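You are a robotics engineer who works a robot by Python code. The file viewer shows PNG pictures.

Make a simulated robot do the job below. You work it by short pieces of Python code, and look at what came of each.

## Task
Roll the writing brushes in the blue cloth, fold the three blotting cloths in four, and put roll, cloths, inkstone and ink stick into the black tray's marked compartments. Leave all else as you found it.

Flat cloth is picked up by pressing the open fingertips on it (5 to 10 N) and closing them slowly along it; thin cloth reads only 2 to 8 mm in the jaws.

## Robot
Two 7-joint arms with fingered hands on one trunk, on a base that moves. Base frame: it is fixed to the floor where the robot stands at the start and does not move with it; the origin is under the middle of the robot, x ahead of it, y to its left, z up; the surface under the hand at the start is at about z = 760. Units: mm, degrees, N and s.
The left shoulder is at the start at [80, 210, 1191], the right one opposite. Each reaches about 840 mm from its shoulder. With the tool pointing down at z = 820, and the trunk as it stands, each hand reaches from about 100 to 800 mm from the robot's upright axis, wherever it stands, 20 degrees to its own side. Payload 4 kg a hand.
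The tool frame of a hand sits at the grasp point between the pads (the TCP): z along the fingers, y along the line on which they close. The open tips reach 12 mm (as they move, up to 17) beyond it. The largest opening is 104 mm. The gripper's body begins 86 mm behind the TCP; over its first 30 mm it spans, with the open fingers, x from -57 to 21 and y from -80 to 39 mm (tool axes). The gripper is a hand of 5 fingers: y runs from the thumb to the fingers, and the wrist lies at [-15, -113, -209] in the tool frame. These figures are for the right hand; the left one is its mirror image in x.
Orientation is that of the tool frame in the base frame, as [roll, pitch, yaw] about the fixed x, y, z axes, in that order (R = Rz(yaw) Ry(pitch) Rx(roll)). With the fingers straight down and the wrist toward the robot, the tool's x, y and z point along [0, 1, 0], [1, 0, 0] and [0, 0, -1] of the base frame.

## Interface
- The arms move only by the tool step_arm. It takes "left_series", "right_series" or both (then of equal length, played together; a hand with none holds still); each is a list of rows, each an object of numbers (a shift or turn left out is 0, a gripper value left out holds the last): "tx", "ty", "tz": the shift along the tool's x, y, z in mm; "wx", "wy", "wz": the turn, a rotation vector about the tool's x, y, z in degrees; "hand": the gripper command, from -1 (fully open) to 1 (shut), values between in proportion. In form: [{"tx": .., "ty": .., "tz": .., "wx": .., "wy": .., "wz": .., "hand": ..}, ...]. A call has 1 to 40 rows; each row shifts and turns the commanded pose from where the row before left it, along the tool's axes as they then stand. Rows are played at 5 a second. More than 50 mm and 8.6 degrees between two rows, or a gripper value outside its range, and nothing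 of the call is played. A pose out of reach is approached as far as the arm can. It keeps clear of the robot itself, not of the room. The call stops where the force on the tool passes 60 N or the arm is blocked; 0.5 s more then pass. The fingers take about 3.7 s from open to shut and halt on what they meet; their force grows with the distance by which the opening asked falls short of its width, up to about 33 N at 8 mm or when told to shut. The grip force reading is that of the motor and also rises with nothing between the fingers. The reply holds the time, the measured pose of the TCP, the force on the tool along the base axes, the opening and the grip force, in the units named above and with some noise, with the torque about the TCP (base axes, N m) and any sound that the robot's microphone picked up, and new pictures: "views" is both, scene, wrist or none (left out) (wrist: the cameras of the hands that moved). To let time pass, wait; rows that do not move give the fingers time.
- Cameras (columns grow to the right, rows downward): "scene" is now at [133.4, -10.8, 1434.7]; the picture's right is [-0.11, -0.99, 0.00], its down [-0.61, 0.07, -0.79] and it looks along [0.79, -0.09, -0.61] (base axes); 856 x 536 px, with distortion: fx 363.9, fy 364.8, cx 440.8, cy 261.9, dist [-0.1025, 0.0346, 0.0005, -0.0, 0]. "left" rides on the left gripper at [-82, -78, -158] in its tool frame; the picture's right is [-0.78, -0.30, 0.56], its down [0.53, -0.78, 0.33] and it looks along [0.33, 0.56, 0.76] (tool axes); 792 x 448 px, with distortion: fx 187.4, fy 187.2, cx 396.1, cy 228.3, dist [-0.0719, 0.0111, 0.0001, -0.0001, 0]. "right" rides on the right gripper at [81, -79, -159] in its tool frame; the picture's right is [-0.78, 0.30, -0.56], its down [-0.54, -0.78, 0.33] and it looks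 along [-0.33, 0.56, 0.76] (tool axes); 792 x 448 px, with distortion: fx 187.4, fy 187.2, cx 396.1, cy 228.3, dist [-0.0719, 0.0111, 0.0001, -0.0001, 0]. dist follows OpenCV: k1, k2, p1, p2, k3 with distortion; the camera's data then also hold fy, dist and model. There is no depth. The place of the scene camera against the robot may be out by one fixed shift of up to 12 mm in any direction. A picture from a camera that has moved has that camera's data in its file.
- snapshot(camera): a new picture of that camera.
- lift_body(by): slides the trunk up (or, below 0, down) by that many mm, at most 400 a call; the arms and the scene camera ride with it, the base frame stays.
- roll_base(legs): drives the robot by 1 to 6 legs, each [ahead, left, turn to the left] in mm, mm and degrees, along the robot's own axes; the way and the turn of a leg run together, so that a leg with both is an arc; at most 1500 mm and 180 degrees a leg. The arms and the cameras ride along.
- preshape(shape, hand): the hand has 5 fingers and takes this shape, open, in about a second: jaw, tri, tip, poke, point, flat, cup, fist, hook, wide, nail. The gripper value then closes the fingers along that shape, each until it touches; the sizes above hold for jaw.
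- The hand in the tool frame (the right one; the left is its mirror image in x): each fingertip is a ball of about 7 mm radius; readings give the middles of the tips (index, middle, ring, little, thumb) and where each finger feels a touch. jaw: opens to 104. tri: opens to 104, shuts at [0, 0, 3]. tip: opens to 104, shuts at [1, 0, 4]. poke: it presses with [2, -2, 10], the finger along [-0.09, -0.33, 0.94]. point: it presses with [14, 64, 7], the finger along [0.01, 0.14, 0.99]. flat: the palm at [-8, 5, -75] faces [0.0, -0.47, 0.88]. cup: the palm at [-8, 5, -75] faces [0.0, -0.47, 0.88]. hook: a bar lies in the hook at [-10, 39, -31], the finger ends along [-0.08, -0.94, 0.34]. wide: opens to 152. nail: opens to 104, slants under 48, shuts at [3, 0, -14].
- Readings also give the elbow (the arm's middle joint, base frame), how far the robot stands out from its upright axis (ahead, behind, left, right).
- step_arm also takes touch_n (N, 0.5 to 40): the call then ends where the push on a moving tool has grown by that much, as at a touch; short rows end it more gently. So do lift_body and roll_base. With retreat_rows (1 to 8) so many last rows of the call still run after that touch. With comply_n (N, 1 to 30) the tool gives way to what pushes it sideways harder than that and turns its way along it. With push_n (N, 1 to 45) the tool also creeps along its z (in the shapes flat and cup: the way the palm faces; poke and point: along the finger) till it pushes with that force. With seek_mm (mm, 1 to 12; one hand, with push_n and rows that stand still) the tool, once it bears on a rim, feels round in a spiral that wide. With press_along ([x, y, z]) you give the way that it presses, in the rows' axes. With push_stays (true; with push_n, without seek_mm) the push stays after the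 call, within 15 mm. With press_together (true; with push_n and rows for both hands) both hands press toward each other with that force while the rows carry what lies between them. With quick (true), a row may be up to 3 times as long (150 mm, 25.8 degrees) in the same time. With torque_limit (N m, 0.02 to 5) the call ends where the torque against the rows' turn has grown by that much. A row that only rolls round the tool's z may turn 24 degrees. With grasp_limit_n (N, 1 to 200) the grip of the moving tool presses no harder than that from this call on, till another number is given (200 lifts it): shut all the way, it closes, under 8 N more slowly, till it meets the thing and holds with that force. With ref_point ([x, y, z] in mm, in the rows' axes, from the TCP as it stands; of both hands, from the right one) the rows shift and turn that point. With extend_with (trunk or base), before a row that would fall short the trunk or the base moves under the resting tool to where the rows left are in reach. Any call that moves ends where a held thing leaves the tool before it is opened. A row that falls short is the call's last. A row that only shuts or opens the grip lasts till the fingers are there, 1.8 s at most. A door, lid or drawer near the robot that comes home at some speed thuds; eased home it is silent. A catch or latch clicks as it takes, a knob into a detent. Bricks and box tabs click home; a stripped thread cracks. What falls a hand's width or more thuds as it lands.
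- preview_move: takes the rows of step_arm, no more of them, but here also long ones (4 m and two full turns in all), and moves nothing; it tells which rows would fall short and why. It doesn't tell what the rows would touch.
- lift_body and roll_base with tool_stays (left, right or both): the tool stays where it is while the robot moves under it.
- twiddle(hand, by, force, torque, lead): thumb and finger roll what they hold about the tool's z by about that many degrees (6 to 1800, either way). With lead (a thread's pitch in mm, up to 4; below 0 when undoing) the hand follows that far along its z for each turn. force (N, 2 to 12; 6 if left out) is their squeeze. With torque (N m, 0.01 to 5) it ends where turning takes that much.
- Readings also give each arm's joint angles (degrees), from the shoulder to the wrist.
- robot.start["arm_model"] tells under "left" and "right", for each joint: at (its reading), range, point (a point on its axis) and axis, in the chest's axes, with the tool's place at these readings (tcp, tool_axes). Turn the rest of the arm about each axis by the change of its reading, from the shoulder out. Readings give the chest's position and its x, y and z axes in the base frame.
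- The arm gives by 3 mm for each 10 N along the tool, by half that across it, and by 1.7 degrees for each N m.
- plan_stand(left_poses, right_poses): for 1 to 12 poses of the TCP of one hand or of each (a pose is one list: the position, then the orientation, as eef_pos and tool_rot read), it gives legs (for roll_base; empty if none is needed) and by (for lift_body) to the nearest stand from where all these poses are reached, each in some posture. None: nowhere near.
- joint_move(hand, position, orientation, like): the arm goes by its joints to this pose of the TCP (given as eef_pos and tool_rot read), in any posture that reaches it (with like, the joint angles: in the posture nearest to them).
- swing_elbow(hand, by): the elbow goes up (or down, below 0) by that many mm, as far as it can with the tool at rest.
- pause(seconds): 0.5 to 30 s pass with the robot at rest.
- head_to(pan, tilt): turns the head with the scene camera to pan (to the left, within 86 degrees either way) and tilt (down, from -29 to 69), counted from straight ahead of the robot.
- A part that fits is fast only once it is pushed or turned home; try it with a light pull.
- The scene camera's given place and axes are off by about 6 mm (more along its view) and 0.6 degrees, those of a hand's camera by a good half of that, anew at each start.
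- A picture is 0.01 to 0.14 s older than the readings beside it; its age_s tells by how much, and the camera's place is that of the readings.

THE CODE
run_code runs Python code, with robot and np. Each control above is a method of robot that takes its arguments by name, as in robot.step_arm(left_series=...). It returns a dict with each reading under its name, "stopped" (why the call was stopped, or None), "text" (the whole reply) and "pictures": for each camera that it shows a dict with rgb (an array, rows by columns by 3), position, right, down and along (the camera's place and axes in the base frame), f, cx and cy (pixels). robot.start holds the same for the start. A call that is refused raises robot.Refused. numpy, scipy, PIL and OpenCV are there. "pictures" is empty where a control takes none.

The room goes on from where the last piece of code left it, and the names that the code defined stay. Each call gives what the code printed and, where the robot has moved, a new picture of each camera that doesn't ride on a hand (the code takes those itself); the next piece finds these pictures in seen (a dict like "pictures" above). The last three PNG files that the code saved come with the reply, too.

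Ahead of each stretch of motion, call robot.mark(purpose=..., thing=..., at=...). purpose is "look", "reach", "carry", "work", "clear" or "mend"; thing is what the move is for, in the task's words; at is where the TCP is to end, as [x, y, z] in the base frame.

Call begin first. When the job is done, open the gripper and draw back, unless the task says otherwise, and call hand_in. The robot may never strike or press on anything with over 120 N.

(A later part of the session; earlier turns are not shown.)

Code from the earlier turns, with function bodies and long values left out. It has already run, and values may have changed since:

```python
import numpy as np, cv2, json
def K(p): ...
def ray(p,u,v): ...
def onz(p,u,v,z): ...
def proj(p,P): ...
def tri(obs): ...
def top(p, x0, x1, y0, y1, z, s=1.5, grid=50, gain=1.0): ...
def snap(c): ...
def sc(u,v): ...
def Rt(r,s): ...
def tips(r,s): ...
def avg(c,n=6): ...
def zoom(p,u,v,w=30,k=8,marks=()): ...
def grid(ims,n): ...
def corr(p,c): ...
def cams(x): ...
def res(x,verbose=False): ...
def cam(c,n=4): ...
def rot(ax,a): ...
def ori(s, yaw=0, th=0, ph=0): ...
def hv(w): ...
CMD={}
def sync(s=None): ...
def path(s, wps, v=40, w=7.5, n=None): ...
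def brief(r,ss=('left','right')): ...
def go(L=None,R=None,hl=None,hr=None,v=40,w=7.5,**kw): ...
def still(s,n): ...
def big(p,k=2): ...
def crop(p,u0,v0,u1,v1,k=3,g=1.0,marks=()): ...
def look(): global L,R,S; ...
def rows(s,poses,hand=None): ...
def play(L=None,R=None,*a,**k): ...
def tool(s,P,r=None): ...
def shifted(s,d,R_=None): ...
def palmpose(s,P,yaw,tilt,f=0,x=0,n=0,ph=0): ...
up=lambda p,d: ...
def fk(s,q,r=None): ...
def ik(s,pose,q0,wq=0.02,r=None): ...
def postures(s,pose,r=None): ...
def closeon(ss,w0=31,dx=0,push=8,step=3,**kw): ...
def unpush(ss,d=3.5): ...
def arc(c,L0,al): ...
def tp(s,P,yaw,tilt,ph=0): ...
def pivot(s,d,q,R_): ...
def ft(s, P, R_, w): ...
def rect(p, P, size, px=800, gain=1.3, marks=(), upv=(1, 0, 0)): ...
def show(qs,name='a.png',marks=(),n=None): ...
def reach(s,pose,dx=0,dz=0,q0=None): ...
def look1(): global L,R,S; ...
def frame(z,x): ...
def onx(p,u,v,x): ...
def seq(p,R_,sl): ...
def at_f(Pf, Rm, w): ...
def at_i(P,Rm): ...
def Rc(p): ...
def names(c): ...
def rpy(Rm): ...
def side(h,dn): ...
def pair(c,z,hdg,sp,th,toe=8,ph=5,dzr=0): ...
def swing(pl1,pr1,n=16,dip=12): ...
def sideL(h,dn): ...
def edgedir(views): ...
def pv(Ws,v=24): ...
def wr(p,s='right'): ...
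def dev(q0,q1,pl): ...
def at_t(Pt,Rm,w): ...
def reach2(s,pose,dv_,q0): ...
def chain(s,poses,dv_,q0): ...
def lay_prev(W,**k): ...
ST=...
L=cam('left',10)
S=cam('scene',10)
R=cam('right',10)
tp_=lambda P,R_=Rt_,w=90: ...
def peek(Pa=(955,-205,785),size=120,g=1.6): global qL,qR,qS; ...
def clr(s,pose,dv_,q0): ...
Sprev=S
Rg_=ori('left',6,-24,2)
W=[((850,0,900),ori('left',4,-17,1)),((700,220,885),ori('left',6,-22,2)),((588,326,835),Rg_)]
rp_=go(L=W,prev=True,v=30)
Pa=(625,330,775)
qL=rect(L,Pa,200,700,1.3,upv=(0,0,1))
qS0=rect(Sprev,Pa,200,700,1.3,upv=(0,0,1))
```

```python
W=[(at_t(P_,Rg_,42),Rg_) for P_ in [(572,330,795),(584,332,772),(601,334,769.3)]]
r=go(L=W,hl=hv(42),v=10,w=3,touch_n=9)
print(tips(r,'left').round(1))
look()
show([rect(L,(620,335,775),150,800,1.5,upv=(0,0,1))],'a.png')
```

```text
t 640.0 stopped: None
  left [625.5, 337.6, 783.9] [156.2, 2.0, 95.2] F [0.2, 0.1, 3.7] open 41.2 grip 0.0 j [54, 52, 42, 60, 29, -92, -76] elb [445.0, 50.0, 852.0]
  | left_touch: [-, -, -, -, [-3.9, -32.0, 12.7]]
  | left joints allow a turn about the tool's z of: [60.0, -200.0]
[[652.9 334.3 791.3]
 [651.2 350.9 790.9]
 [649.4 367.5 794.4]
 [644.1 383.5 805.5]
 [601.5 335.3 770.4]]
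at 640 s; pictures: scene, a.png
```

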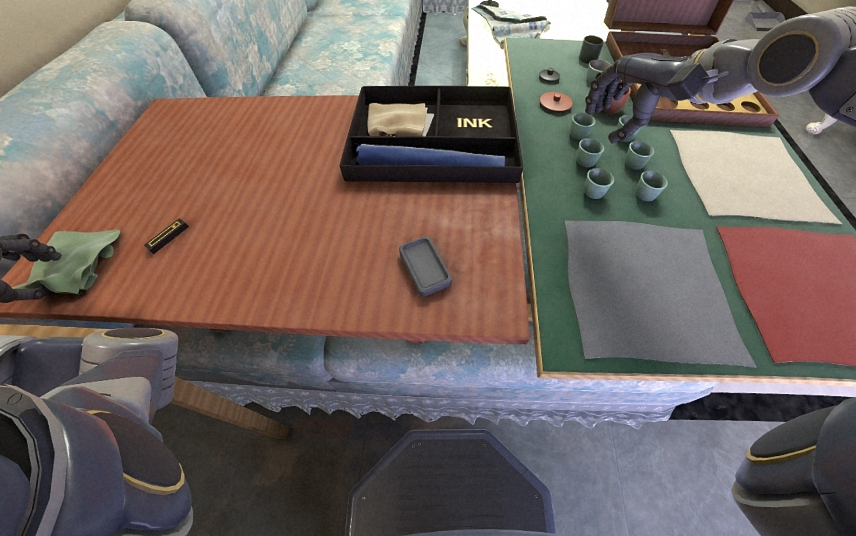

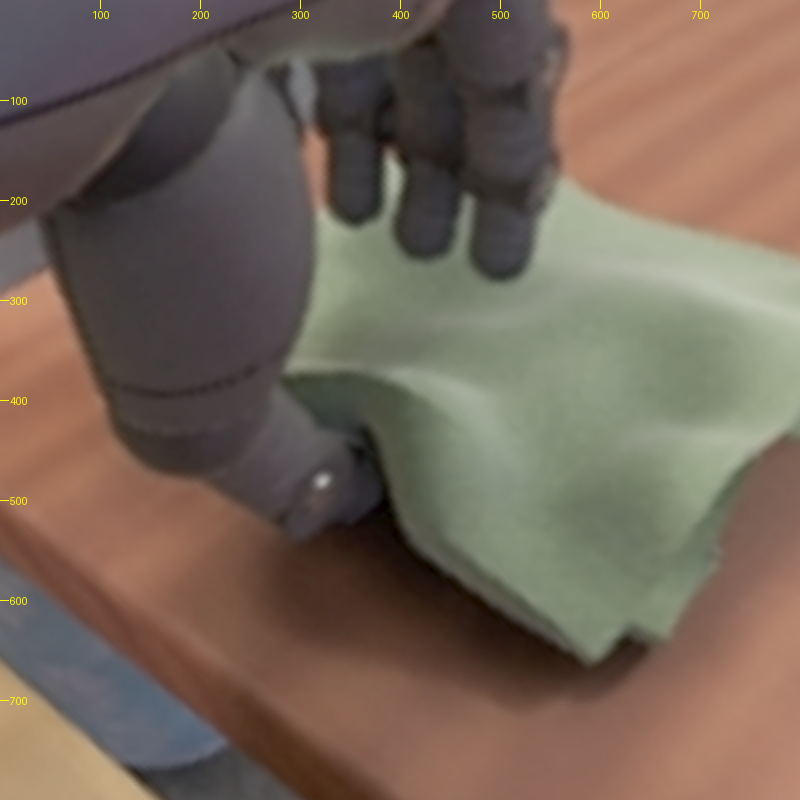

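```python
p0=CMD['left'][0].copy()
wd=np.linspace(38,0,11)
P_=[(p0+np.array([1,0.1,0])*min(i,4)*0.3+[0,0,dz_],Rg_) for i,dz_ in enumerate([1.2,1.2,0.8,0.2,-0.5,-1.2,-2,-2.6,-3.2,-3.5,-3.5,-3.5,-3.5])]
r=play(P_,None,[hv(w) for w in wd]+[1,1])
print(tips(r,'left').round(1))
look()
show([rect(L,(630,335,775),170,800,1.5,upv=(0,0,1)),rect(S,(650,325,775),170,800,1.5,upv=(0,0,1))],'a.png')
```

```text
t 643.6 stopped: None
  left [626.8, 337.7, 779.8] [156.1, 2.0, 95.2] F [1.4, -0.4, 1.2] open 6.0 grip 11.8 j [54, 51, 42, 60, 29, -92, -76] elb [444.0, 49.0, 851.0]
  | left_mean force: [1.53, -0.45, 0.97]
  | right_mean force: [2.09, 0.24, 2.21]
  | left joints allow a turn about the tool's z of: [60.0, -190.0]
[[638.9 332.8 780.5]
 [636.3 349.3 780.7]
 [630.1 364.8 781.1]
 [625.5 381.3 792.9]
 [624.7 337.3 778.4]]
at 644 s; pictures: scene, a.png
```

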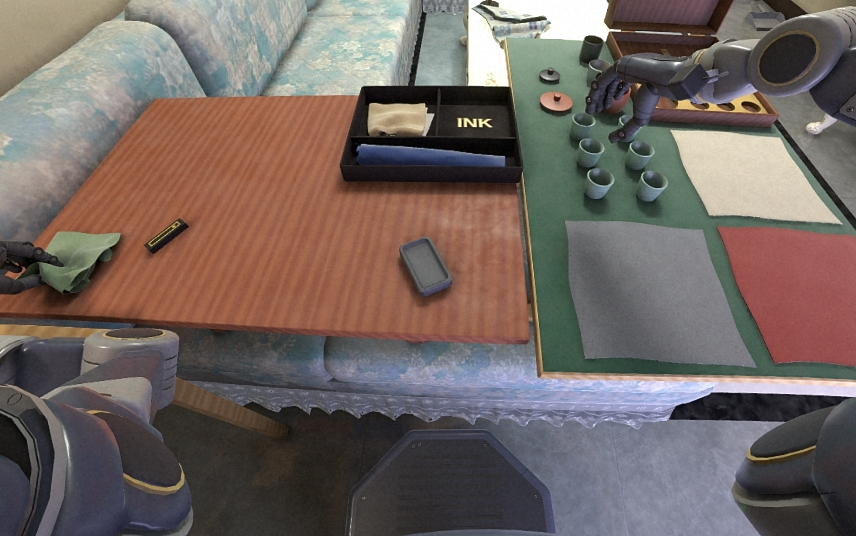

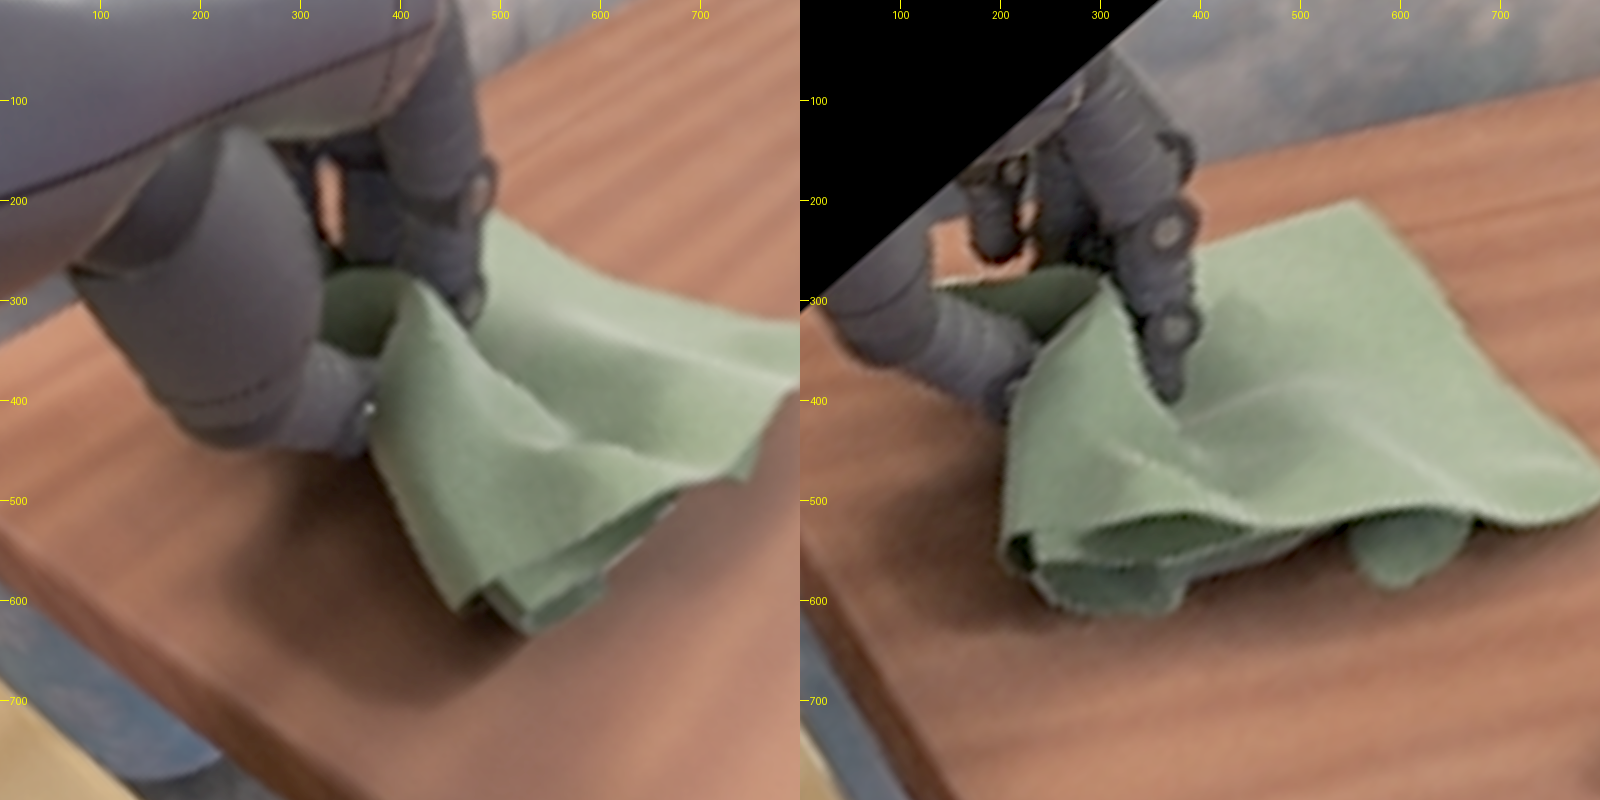

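```python
robot.mark(purpose='carry',thing='green blotting cloth, folded in four',at=[975,-230,820])
W=[((640,337,825),ori('left',6,-31,2)),((690,325,895),ori('left',6,-41,2)),((800,210,935),ori('left',5,-45,2)),((920,40,945),ori('left',4,-48,2))]
q=chain('left',W,[0,0,0],ST['left_joint angles'])
rp_=go(L=W,prev=True,v=20)
if 'every row' in rp_['text']: r=go(L=W,v=20,w=3.5)
look()
pc=CMD['left'][0]
qL=rect(L,pc+[10,0,-50],240,800,1.3,upv=(0,0,1));qS=rect(S,pc+[10,0,-50],240,800,1.3,upv=(0,0,1));qR=rect(R,pc+[10,0,-50],240,800,1.3,upv=(0,0,1))
show([qL,qS],'a.png');show([qR],'b.png')
```

```text
[640, 337, 825] ([52, 53, 44, 62, 33, -93, -75], 0.0, [453, 50, 859])
[690, 325, 895] ([46, 57, 47, 65, 38, -90, -71], 0.0, [480, 42, 875])
[800, 210, 935] ([24, 53, 46, 80, 35, -78, -60], 0.0, [517, -45, 857])
[920, 40, 945] ([-3, 50, 43, 82, 24, -54, -48], 0.0, [519, -149, 845])
every row is in reach
left fingertips at the last pose, as now bent (base frame): [[931.0, 35.0, 951.0], [928.0, 52.0, 950.0], [923.0, 68.0, 950.0], [914.0, 84.0, 958.0], [919.0, 39.0, 943.0]]
t 650.5 stopped: None
  left [920.0, 40.2, 945.1] [132.0, 1.5, 92.8] F [2.6, 0.9, 0.8] open 3.2 grip 11.3 j [-3, 50, 43, 83, 24, -54, -48] elb [519.0, -149.0, 845.0]
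  | left joints allow a turn about the tool's z of: [160.0, -200.0]
at 652 s; pictures: scene, a.png, b.png
```

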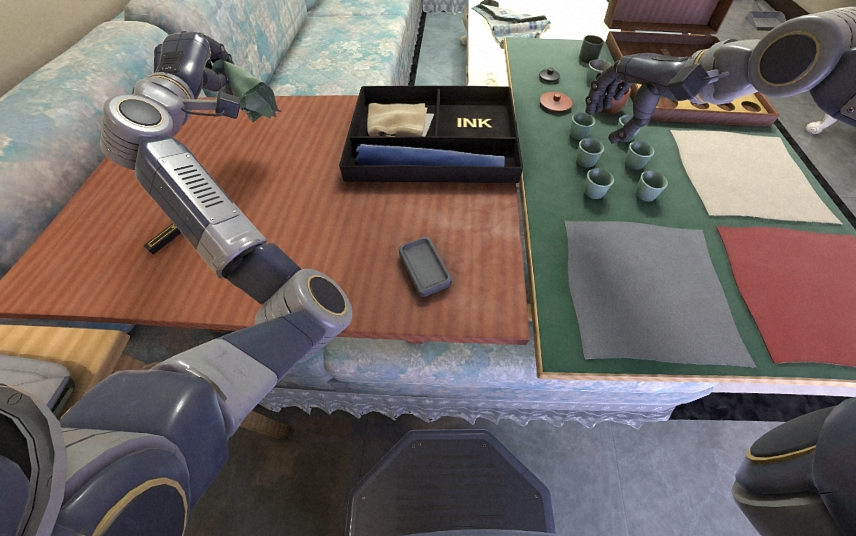

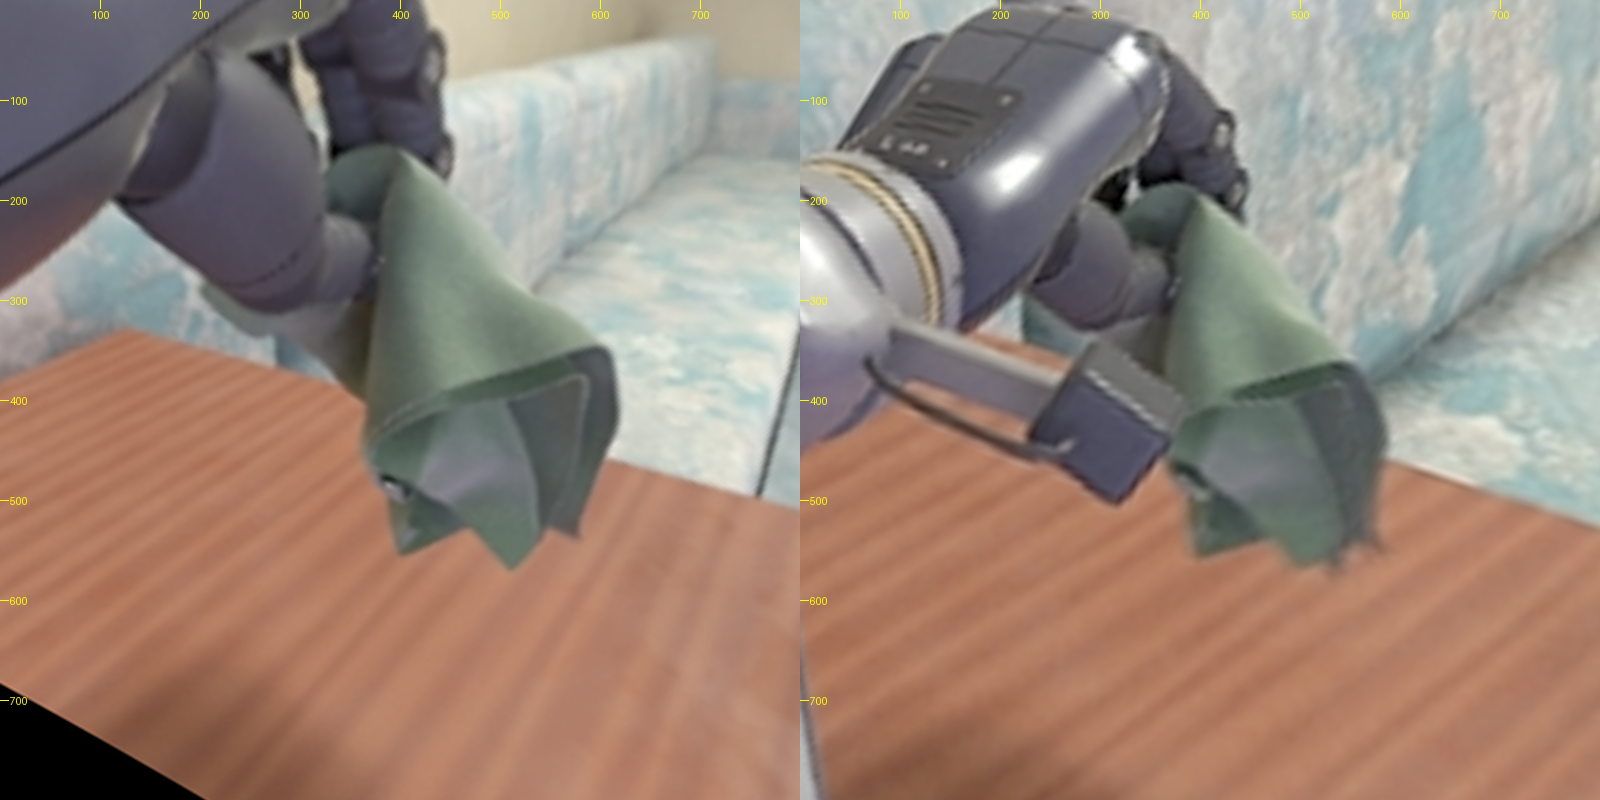

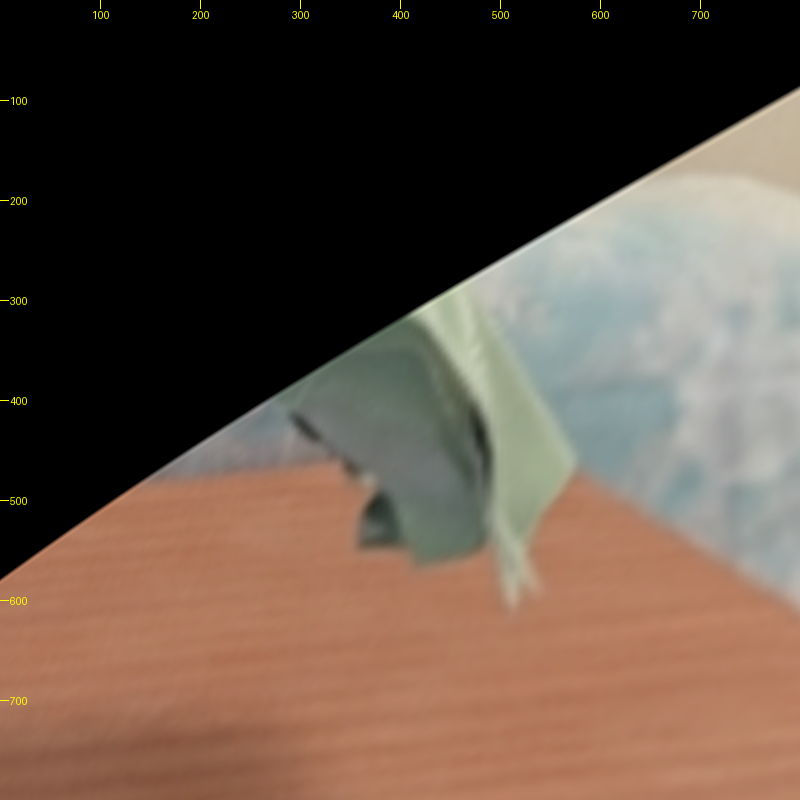

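```python
L=cam('left',12);S=cam('scene',12);R=cam('right',12)
Pa=pc+[5,-25,-65]
qL=rect(L,Pa,130,900,1.7,upv=(0,0,1));qS=rect(S,Pa,130,900,1.7,upv=(0,0,1));qR=rect(R,Pa,130,900,1.7,upv=(0,0,1))
show([qL,qS],'a.png');show([qR],'b.png')
```

```text
at 652 s; pictures: a.png, b.png
```

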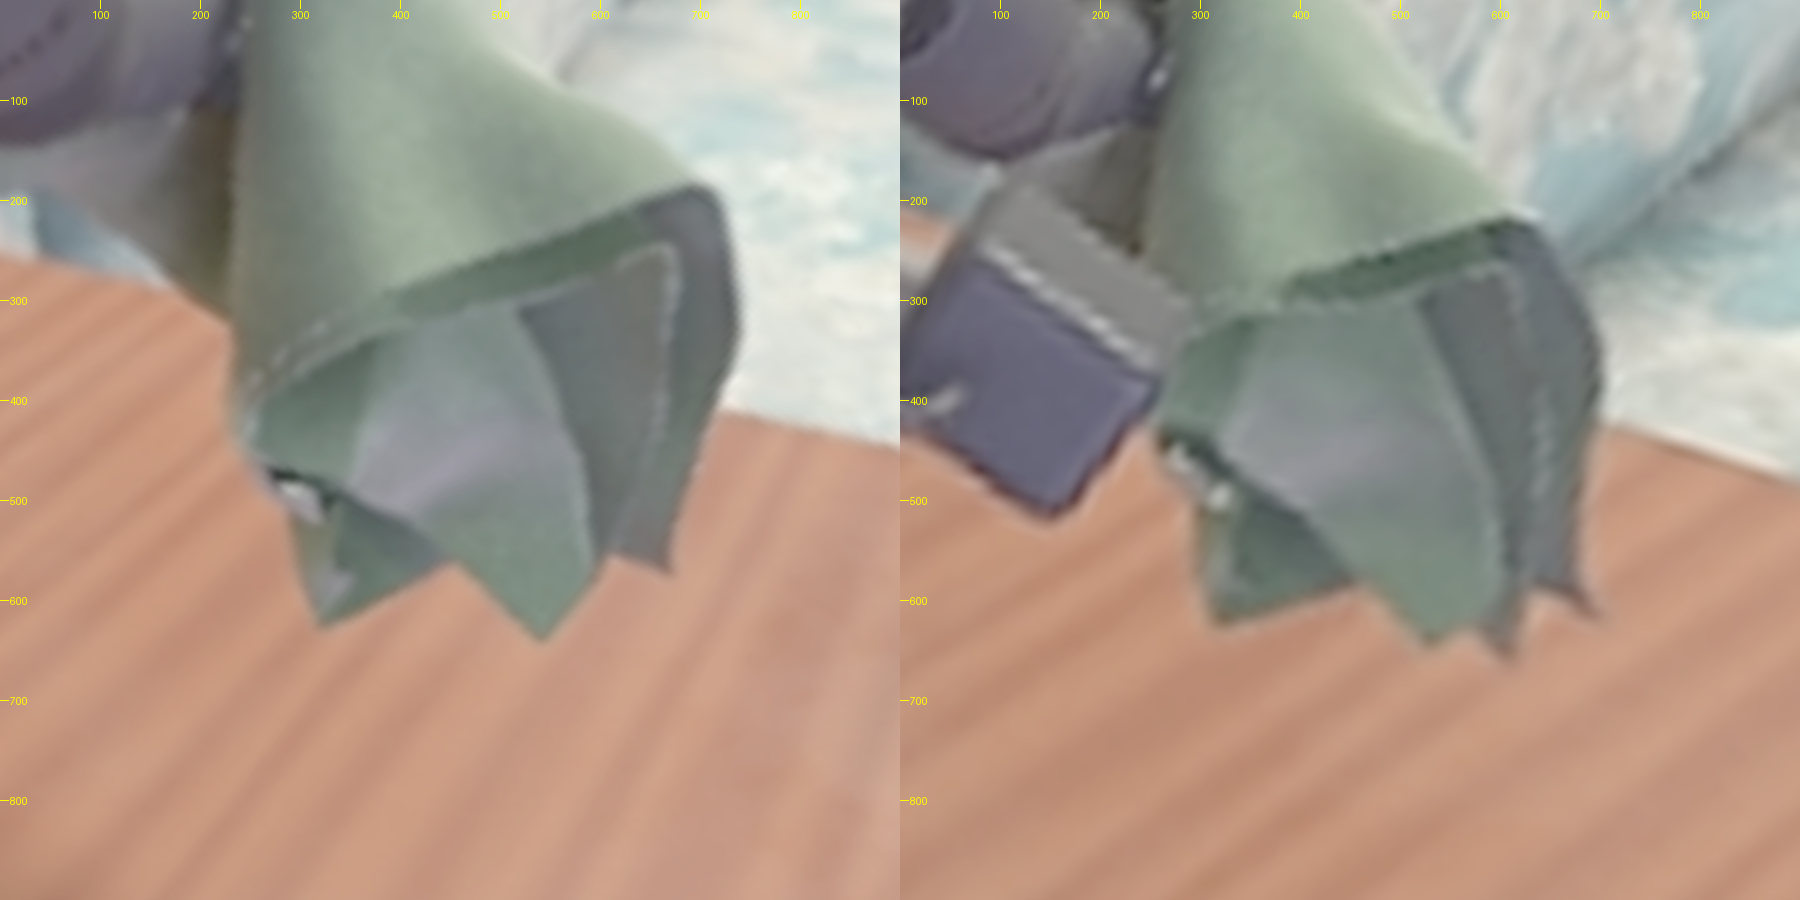

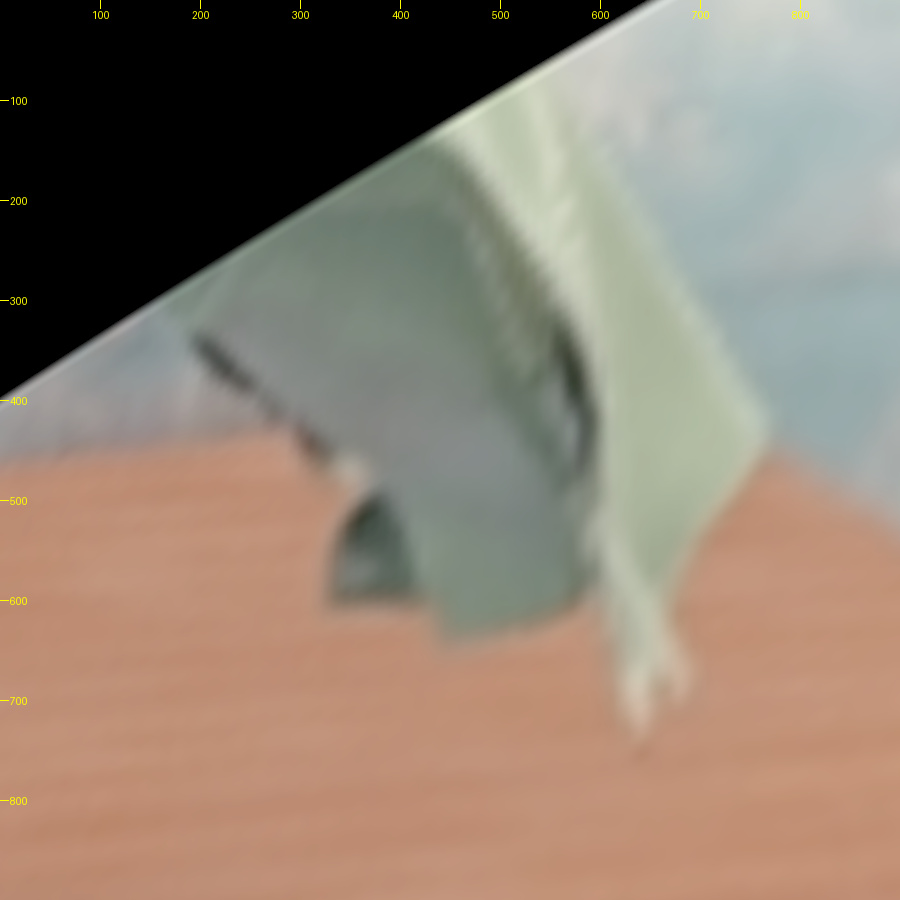

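```python
Rz_=rot('z',-4)
for nm_,obs in [('L4',[(qL,325,630),(qR,330,607),(qS,315,630)]),('L3',[(qL,543,640),(qR,440,645),(qS,530,648)]),('L2',[(qR,640,735),(qS,610,660)]),('L1',[(qL,672,575),(qR,685,690),(qS,700,617)]),('bulge',[(qL,262,468),(qR,195,337),(qS,265,437)]),('top right',[(qL,700,187),(qR,440,135),(qS,615,220)])]:
    X_,er_=tri(obs);print(nm_,X_.round(),(Rz_@(X_-pc)).round(),er_)
```

```text
L4 [912.  30. 853.] [ -9.  -9. -92.] [0.4, 0.9, 0.5]
L3 [915.  -3. 857.] [ -8. -43. -88.] [0.3, 0.1, 0.4]
L2 [949.   1. 837.] [  26.  -41. -108.] [0.6, 0.6]
L1 [948. -15. 849.] [ 24. -57. -96.] [0.4, 0.6, 0.2]
bulge [889.  25. 897.] [-32. -13. -48.] [1.0, 1.0, 1.1]
top right [907. -21. 934.] [-17. -60. -11.] [0.6, 1.0, 0.4]
at 652 s; pictures: none, as the robot has not moved
```

```python
r=robot.roll_base(legs=[[14,0,0]]);ST=r;sync();brief(r,['left']);print(r['robot x, y, heading'],r['chest position'])
W=[((1020,-140,945),ori('left',4,-53,2)),((1112,-240,935),ori('left',3,-59,2)),((1124,-248,915),ori('left',3,-61,2)),((1121,-248,885),ori('left',3,-60,2))]
q=chain('left',W,[0,0,0],ST['left_joint angles'])
rp_=go(L=W,prev=True,v=18)
```

```text
t 654.4 stopped: None
  left [933.7, 39.7, 945.5] [132.0, 1.5, 92.8] F [2.6, 1.2, 0.6] open 3.2 grip 12.0 j [-3, 50, 42, 83, 24, -54, -48] elb [532.0, -149.0, 845.0]
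[233.4, -336.8, -0.1] [238.1, -335.3, 1051.0]
[1020, -140, 945] ([-25, 56, 46, 68, 6, -25, -41], 0.0, [526, -241, 870])
[1112, -240, 935] ([-18, 70, 37, 24, 4, 8, -37], 0.0, [574, -222, 931])
[1124, -248, 915] ([-13, 74, 32, 7, 0, 21, -30], 0.0, [590, -200, 953])
[1121, -248, 885] ([-12, 73, 31, 4, -1, 23, -28], 1.9, [588, -196, 947])
every row is in reach
left fingertips at the last pose, as now bent (base frame): [[1130.0, -254.0, 893.0], [1128.0, -237.0, 891.0], [1122.0, -221.0, 888.0], [1112.0, -205.0, 896.0], [1120.0, -249.0, 883.0]]
at 655 s; pictures: scene
```

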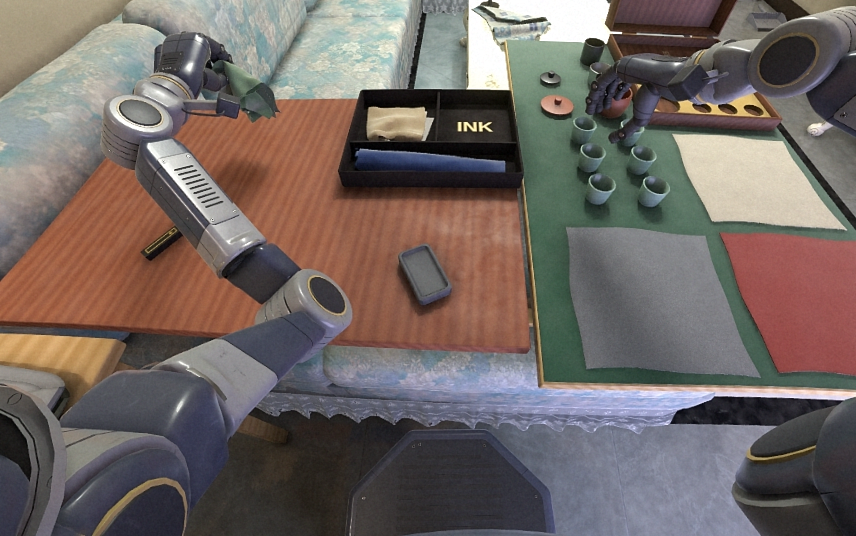

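```python
W=[((1020,-140,945),ori('left',4,-53,2)),((1110,-238,936),ori('left',3,-59,2)),((1122,-246,915),ori('left',3,-61,2)),((1121,-246,896),ori('left',3,-61,2))]
r=go(L=W,v=17,w=3)
look()
pc=CMD['left'][0]
qL=rect(L,pc+[0,0,-50],240,800,1.4,upv=(0,0,1));qR=rect(R,pc+[0,0,-50],240,800,1.4,upv=(0,0,1))
show([qL,qR],'a.png')
```

```text
t 662.1 stopped: None
  left [1119.9, -245.2, 897.1] [119.0, 1.1, 91.3] F [3.8, 1.6, 1.4] open 3.2 grip 12.0 j [-14, 71, 32, 11, -2, 21, -27] elb [582.0, -202.0, 936.0]
  | left joints allow a turn about the tool's z of: [50.0, -10.0]
at 663 s; pictures: scene, a.png
```

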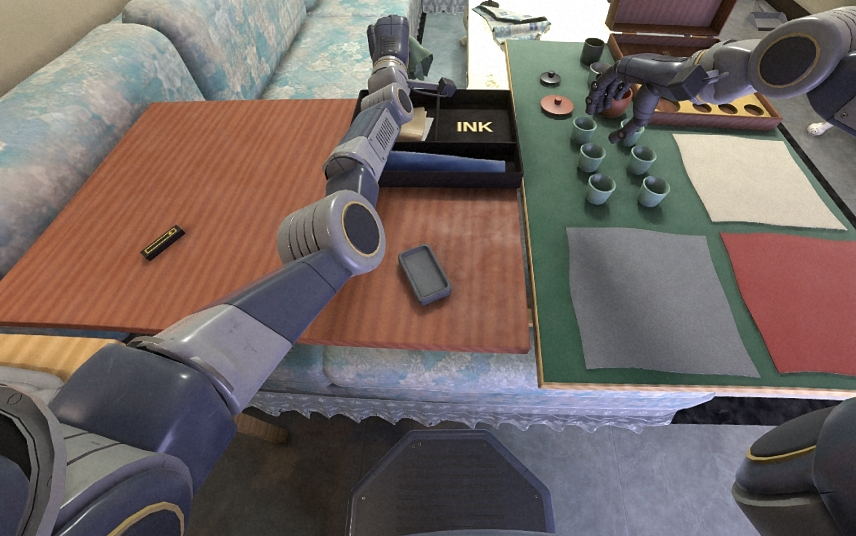

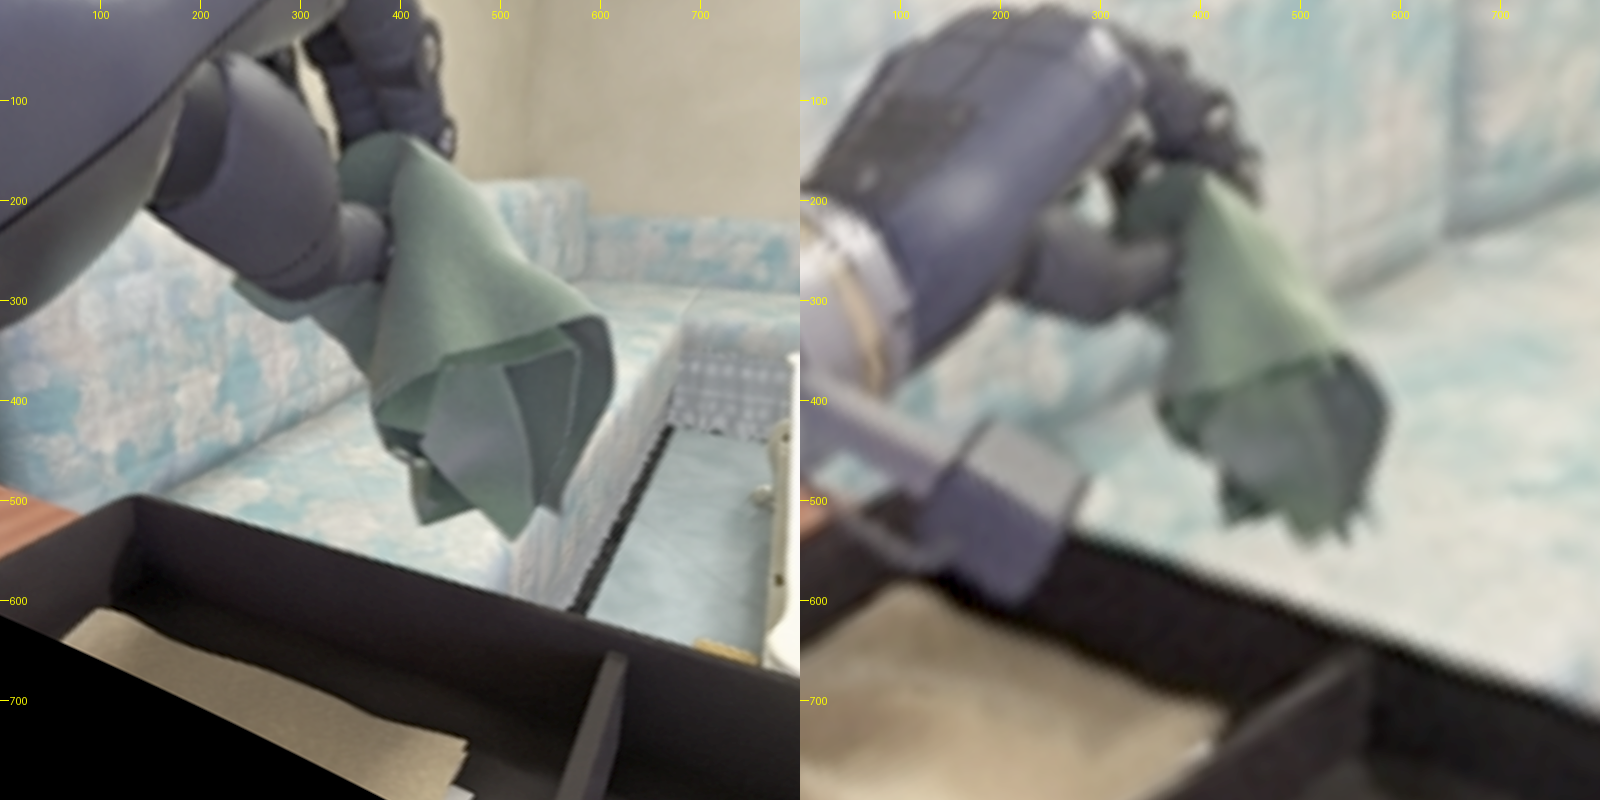

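```python
W=[((1116,-246,868),ori('left',3,-58,2)),((1098,-243,846),ori('left',3,-52,2)),((1062,-234,832),ori('left',3,-46,2))]
rp_=go(L=W,prev=True,v=8)
if 'every row' in rp_['text']: r=go(L=W,v=7,w=2,touch_n=8)
look()
pc=CMD['left'][0]
qL=rect(L,pc+[20,-10,-20],200,800,1.4,upv=(0,0,1));qR=rect(R,pc+[20,-10,-20],200,800,1.4,upv=(0,0,1))
show([qL,qR],'a.png')
```

```text
every row is in reach
left fingertips at the last pose, as now bent (base frame): [[1072.0, -239.0, 838.0], [1070.0, -222.0, 836.0], [1063.0, -207.0, 835.0], [1056.0, -191.0, 844.0], [1061.0, -235.0, 830.0]]
t 668.2 stopped: None
  left [1061.8, -234.1, 832.8] [133.9, 1.2, 91.4] F [2.8, 0.7, 1.0] open 3.2 grip 12.1 j [-29, 61, 58, 42, -3, -6, -44] elb [532.0, -265.0, 897.0]
  | left joints allow a turn about the tool's z of: [80.0, -60.0]
at 668 s; pictures: scene, a.png
```

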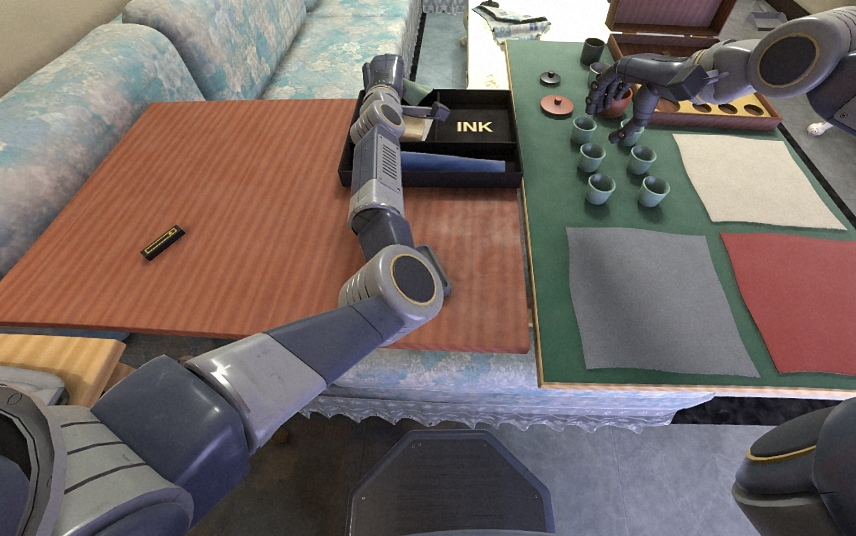

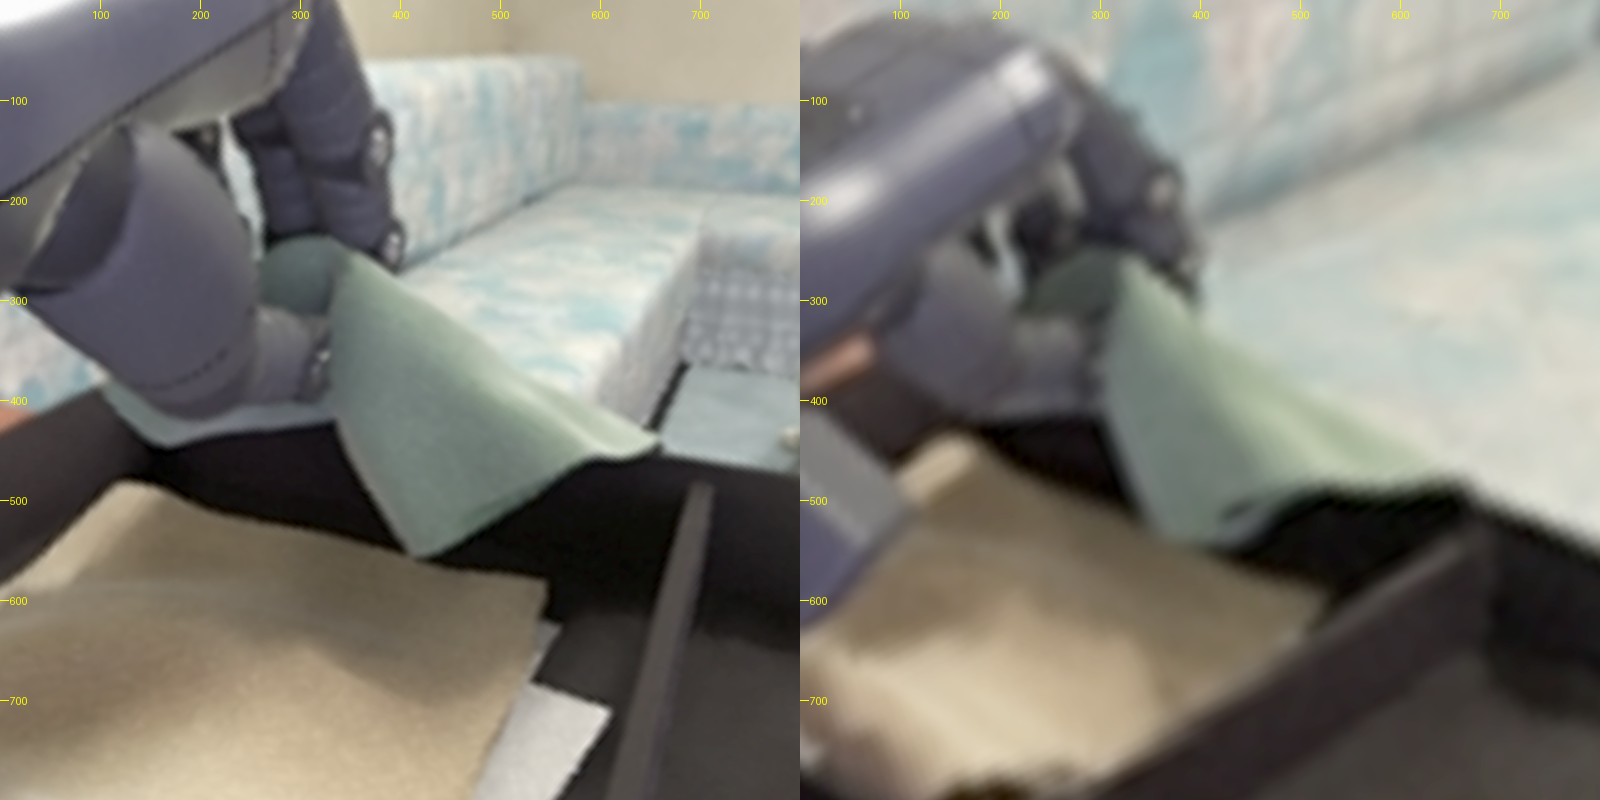

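```python
for nm_,obs in [('nr',[(qL,420,558),(qR,378,548)]),('rim r',[(qL,660,445),(qR,660,480)]),('nl',[(qL,165,445),(qR,170,420)]),('beige fr',[(qL,545,580),(qR,530,592)]),('beige fl',[(qL,125,483),(qR,150,433)])]:
    X_,er_=tri(obs);print(nm_,X_.round(),(X_-pc).round(),er_)
print(onz(qL,660,450,802).round(),onz(qL,105,390,815).round())
```

```text
nr [1052. -261.  788.] [-10. -27. -44.] [0.6, 0.6]
rim r [1107. -306.  799.] [ 45. -72. -33.] [0.1, 0.1]
nl [1043. -201.  808.] [-19.  33. -24.] [0.3, 0.3]
beige fr [1085. -283.  768.] [ 23. -49. -64.] [1.0, 1.0]
beige fl [1092. -145.  766.] [ 30.  89. -66.] [1.2, 1.2]
[1098. -306.  802.] [1054. -177.  815.]
at 668 s; pictures: none, as the robot has not moved
```

```python
ro_=lambda a,th,yw=3: rot('x',-a)@ori('left',yw,th,2)
W=[((1040,-231,838),ro_(7,-47)),((1010,-229,839),ro_(14,-47))]
rp_=go(L=W,prev=True,v=8)
if 'every row' in rp_['text']: r=go(L=W,v=7,w=2,touch_n=8)
look()
pc=CMD['left'][0]
qL=rect(L,pc+[30,-10,-25],200,800,1.4,upv=(0,0,1));qR=rect(R,pc+[30,-10,-25],200,800,1.4,upv=(0,0,1))
show([qL,qR],'a.png')
```

```text
every row is in reach
left fingertips at the last pose, as now bent (base frame): [[1020.0, -233.0, 846.0], [1018.0, -217.0, 840.0], [1011.0, -202.0, 835.0], [1004.0, -184.0, 840.0], [1009.0, -230.0, 838.0]]
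t 670.9 stopped: None
  left [1009.0, -228.9, 839.7] [133.6, 15.4, 91.5] F [2.6, 0.7, 1.6] open 3.2 grip 11.9 j [-38, 53, 61, 62, 9, -16, -38] elb [488.0, -283.0, 863.0]
  | left joints allow a turn about the tool's z of: [130.0, -120.0]
at 672 s; pictures: scene, a.png
```

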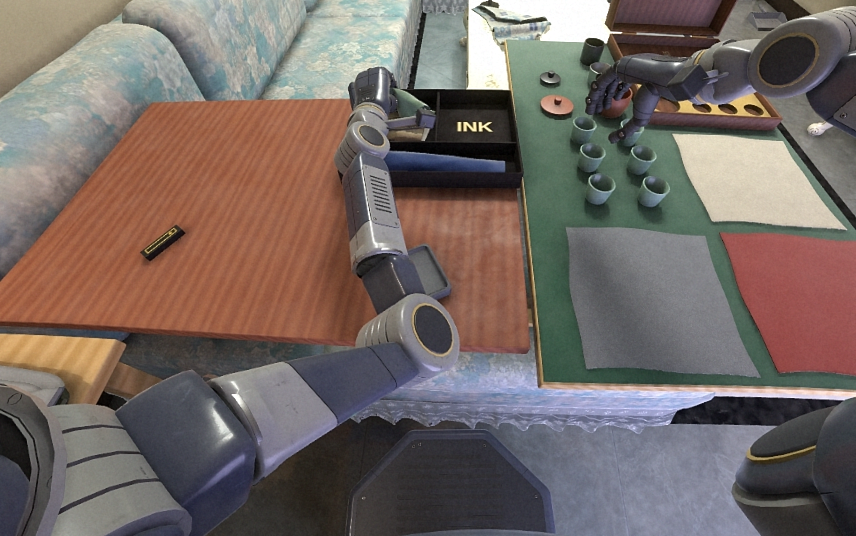

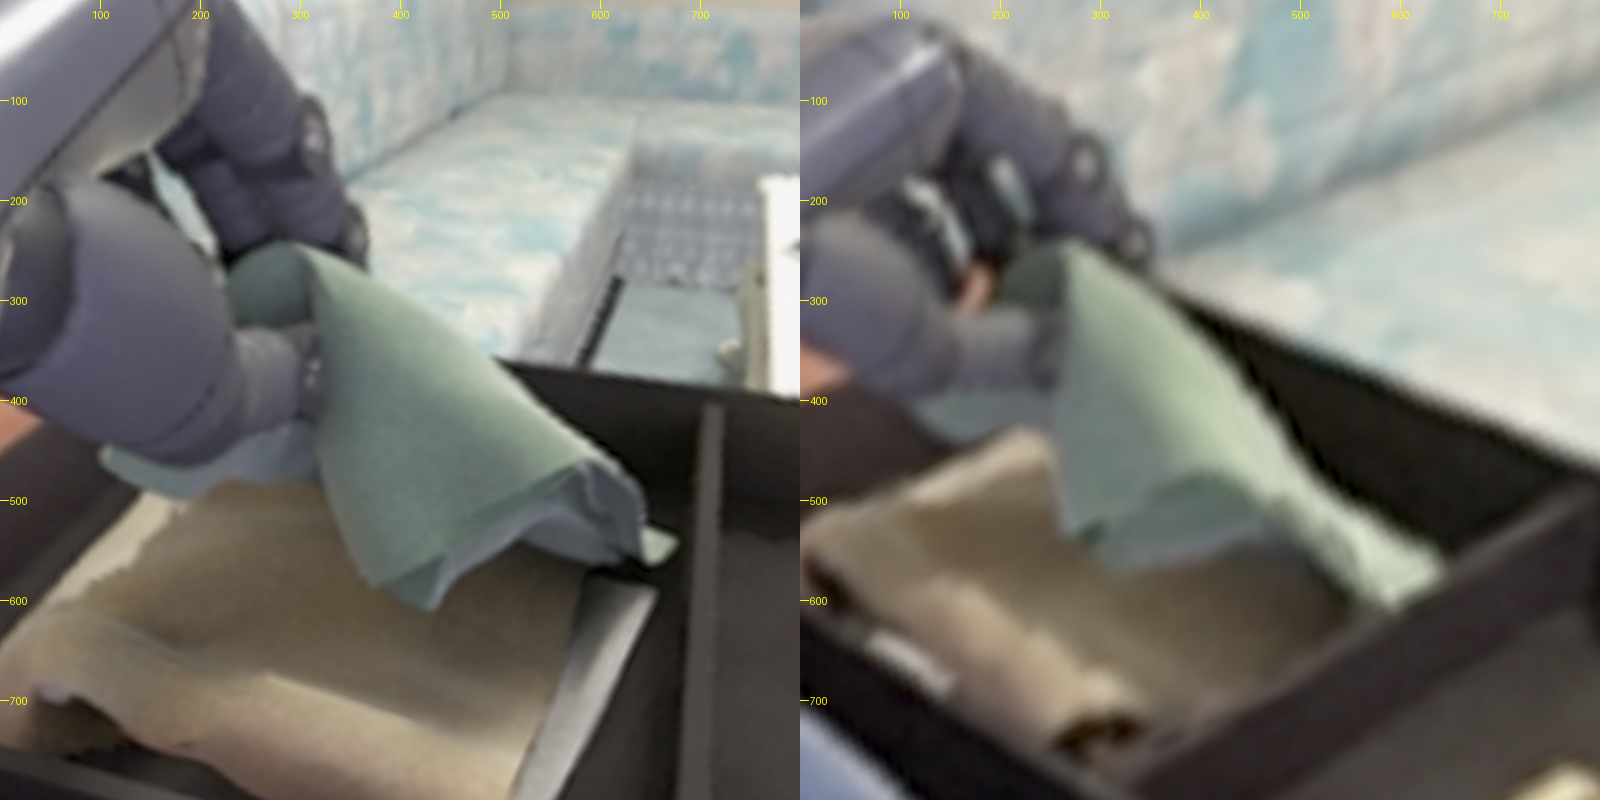

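```python
for nm_,obs in [('nr outer',[(qL,372,585),(qR,272,545)]),('nr inner',[(qL,432,610),(qR,322,575)]),('fr',[(qL,660,565),(qR,590,610)]),('right top',[(qL,585,462),(qR,400,475)]),('nl',[(qL,102,457),(qR,112,410)]),('beige spine end',[(qL,500,830),(qR,290,740)]),('beige loop',[(qL,55,695),(qR,15,575)])]:
    X_,er_=tri(obs);print(nm_,X_.round(),(X_-pc).round(),er_)
print(onz(qL,678,542,770).round(),onz(qL,640,560,775).round())
show([rect(S,(1030,-240,795),220,800,1.5,upv=(0,0,1))],'a.png')
```

```text
nr outer [ 984. -250.  801.] [-26. -21. -38.] [0.2, 0.2]
nr inner [ 988. -261.  795.] [-22. -32. -44.] [0.9, 0.9]
fr [1032. -306.  784.] [ 22. -77. -55.] [0.6, 0.6]
right top [ 985. -289.  834.] [-25. -60.  -5.] [0.5, 0.5]
nl [ 994. -184.  812.] [-16.  45. -27.] [1.9, 1.9]
beige spine end [ 955. -283.  777.] [-55. -54. -62.] [0.8, 0.8]
beige loop [ 951. -196.  786.] [-59.  33. -53.] [0.8, 0.8]
[1063. -311.  770.] [1044. -302.  775.]
at 672 s; pictures: a.png
```

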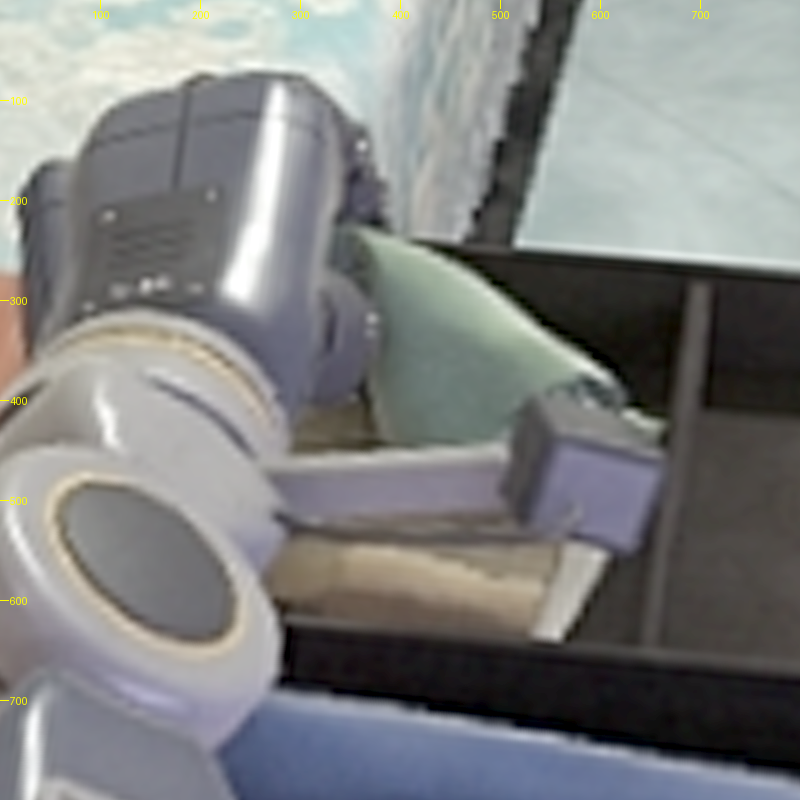

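```python
W=[((980,-236,839),ro_(15,-45)),((977,-229,827),ro_(13,-40)),((977,-218,815),ro_(6,-33))]
rp_=go(L=W,prev=True,v=8)
print(reach2('left',W[-1],[0,0,0],ST['left_joint angles']))
if 'every row' in rp_['text']: r=go(L=W,v=6,w=2.5,touch_n=7)
look()
pc=CMD['left'][0]
qL=rect(L,pc+[35,-10,-20],200,800,1.4,upv=(0,0,1));qR=rect(R,pc+[35,-10,-20],200,800,1.4,upv=(0,0,1))
show([qL,qR],'a.png')
```

```text
every row is in reach
left fingertips at the last pose, as now bent (base frame): [[988.0, -223.0, 819.0], [986.0, -206.0, 815.0], [979.0, -190.0, 814.0], [973.0, -173.0, 823.0], [975.0, -219.0, 814.0]]
([-41, 58, 69, 68, -15, -32, -31], 0.0, [491, -306, 886])
t 677.7 stopped: None
  left [976.5, -217.6, 816.1] [147.1, 7.7, 91.6] F [1.8, 0.3, 1.2] open 3.2 grip 11.9 j [-43, 60, 72, 69, -15, -32, -35] elb [490.0, -312.0, 894.0]
  | left joints allow a turn about the tool's z of: [110.0, -20.0]
at 678 s; pictures: scene, a.png
```

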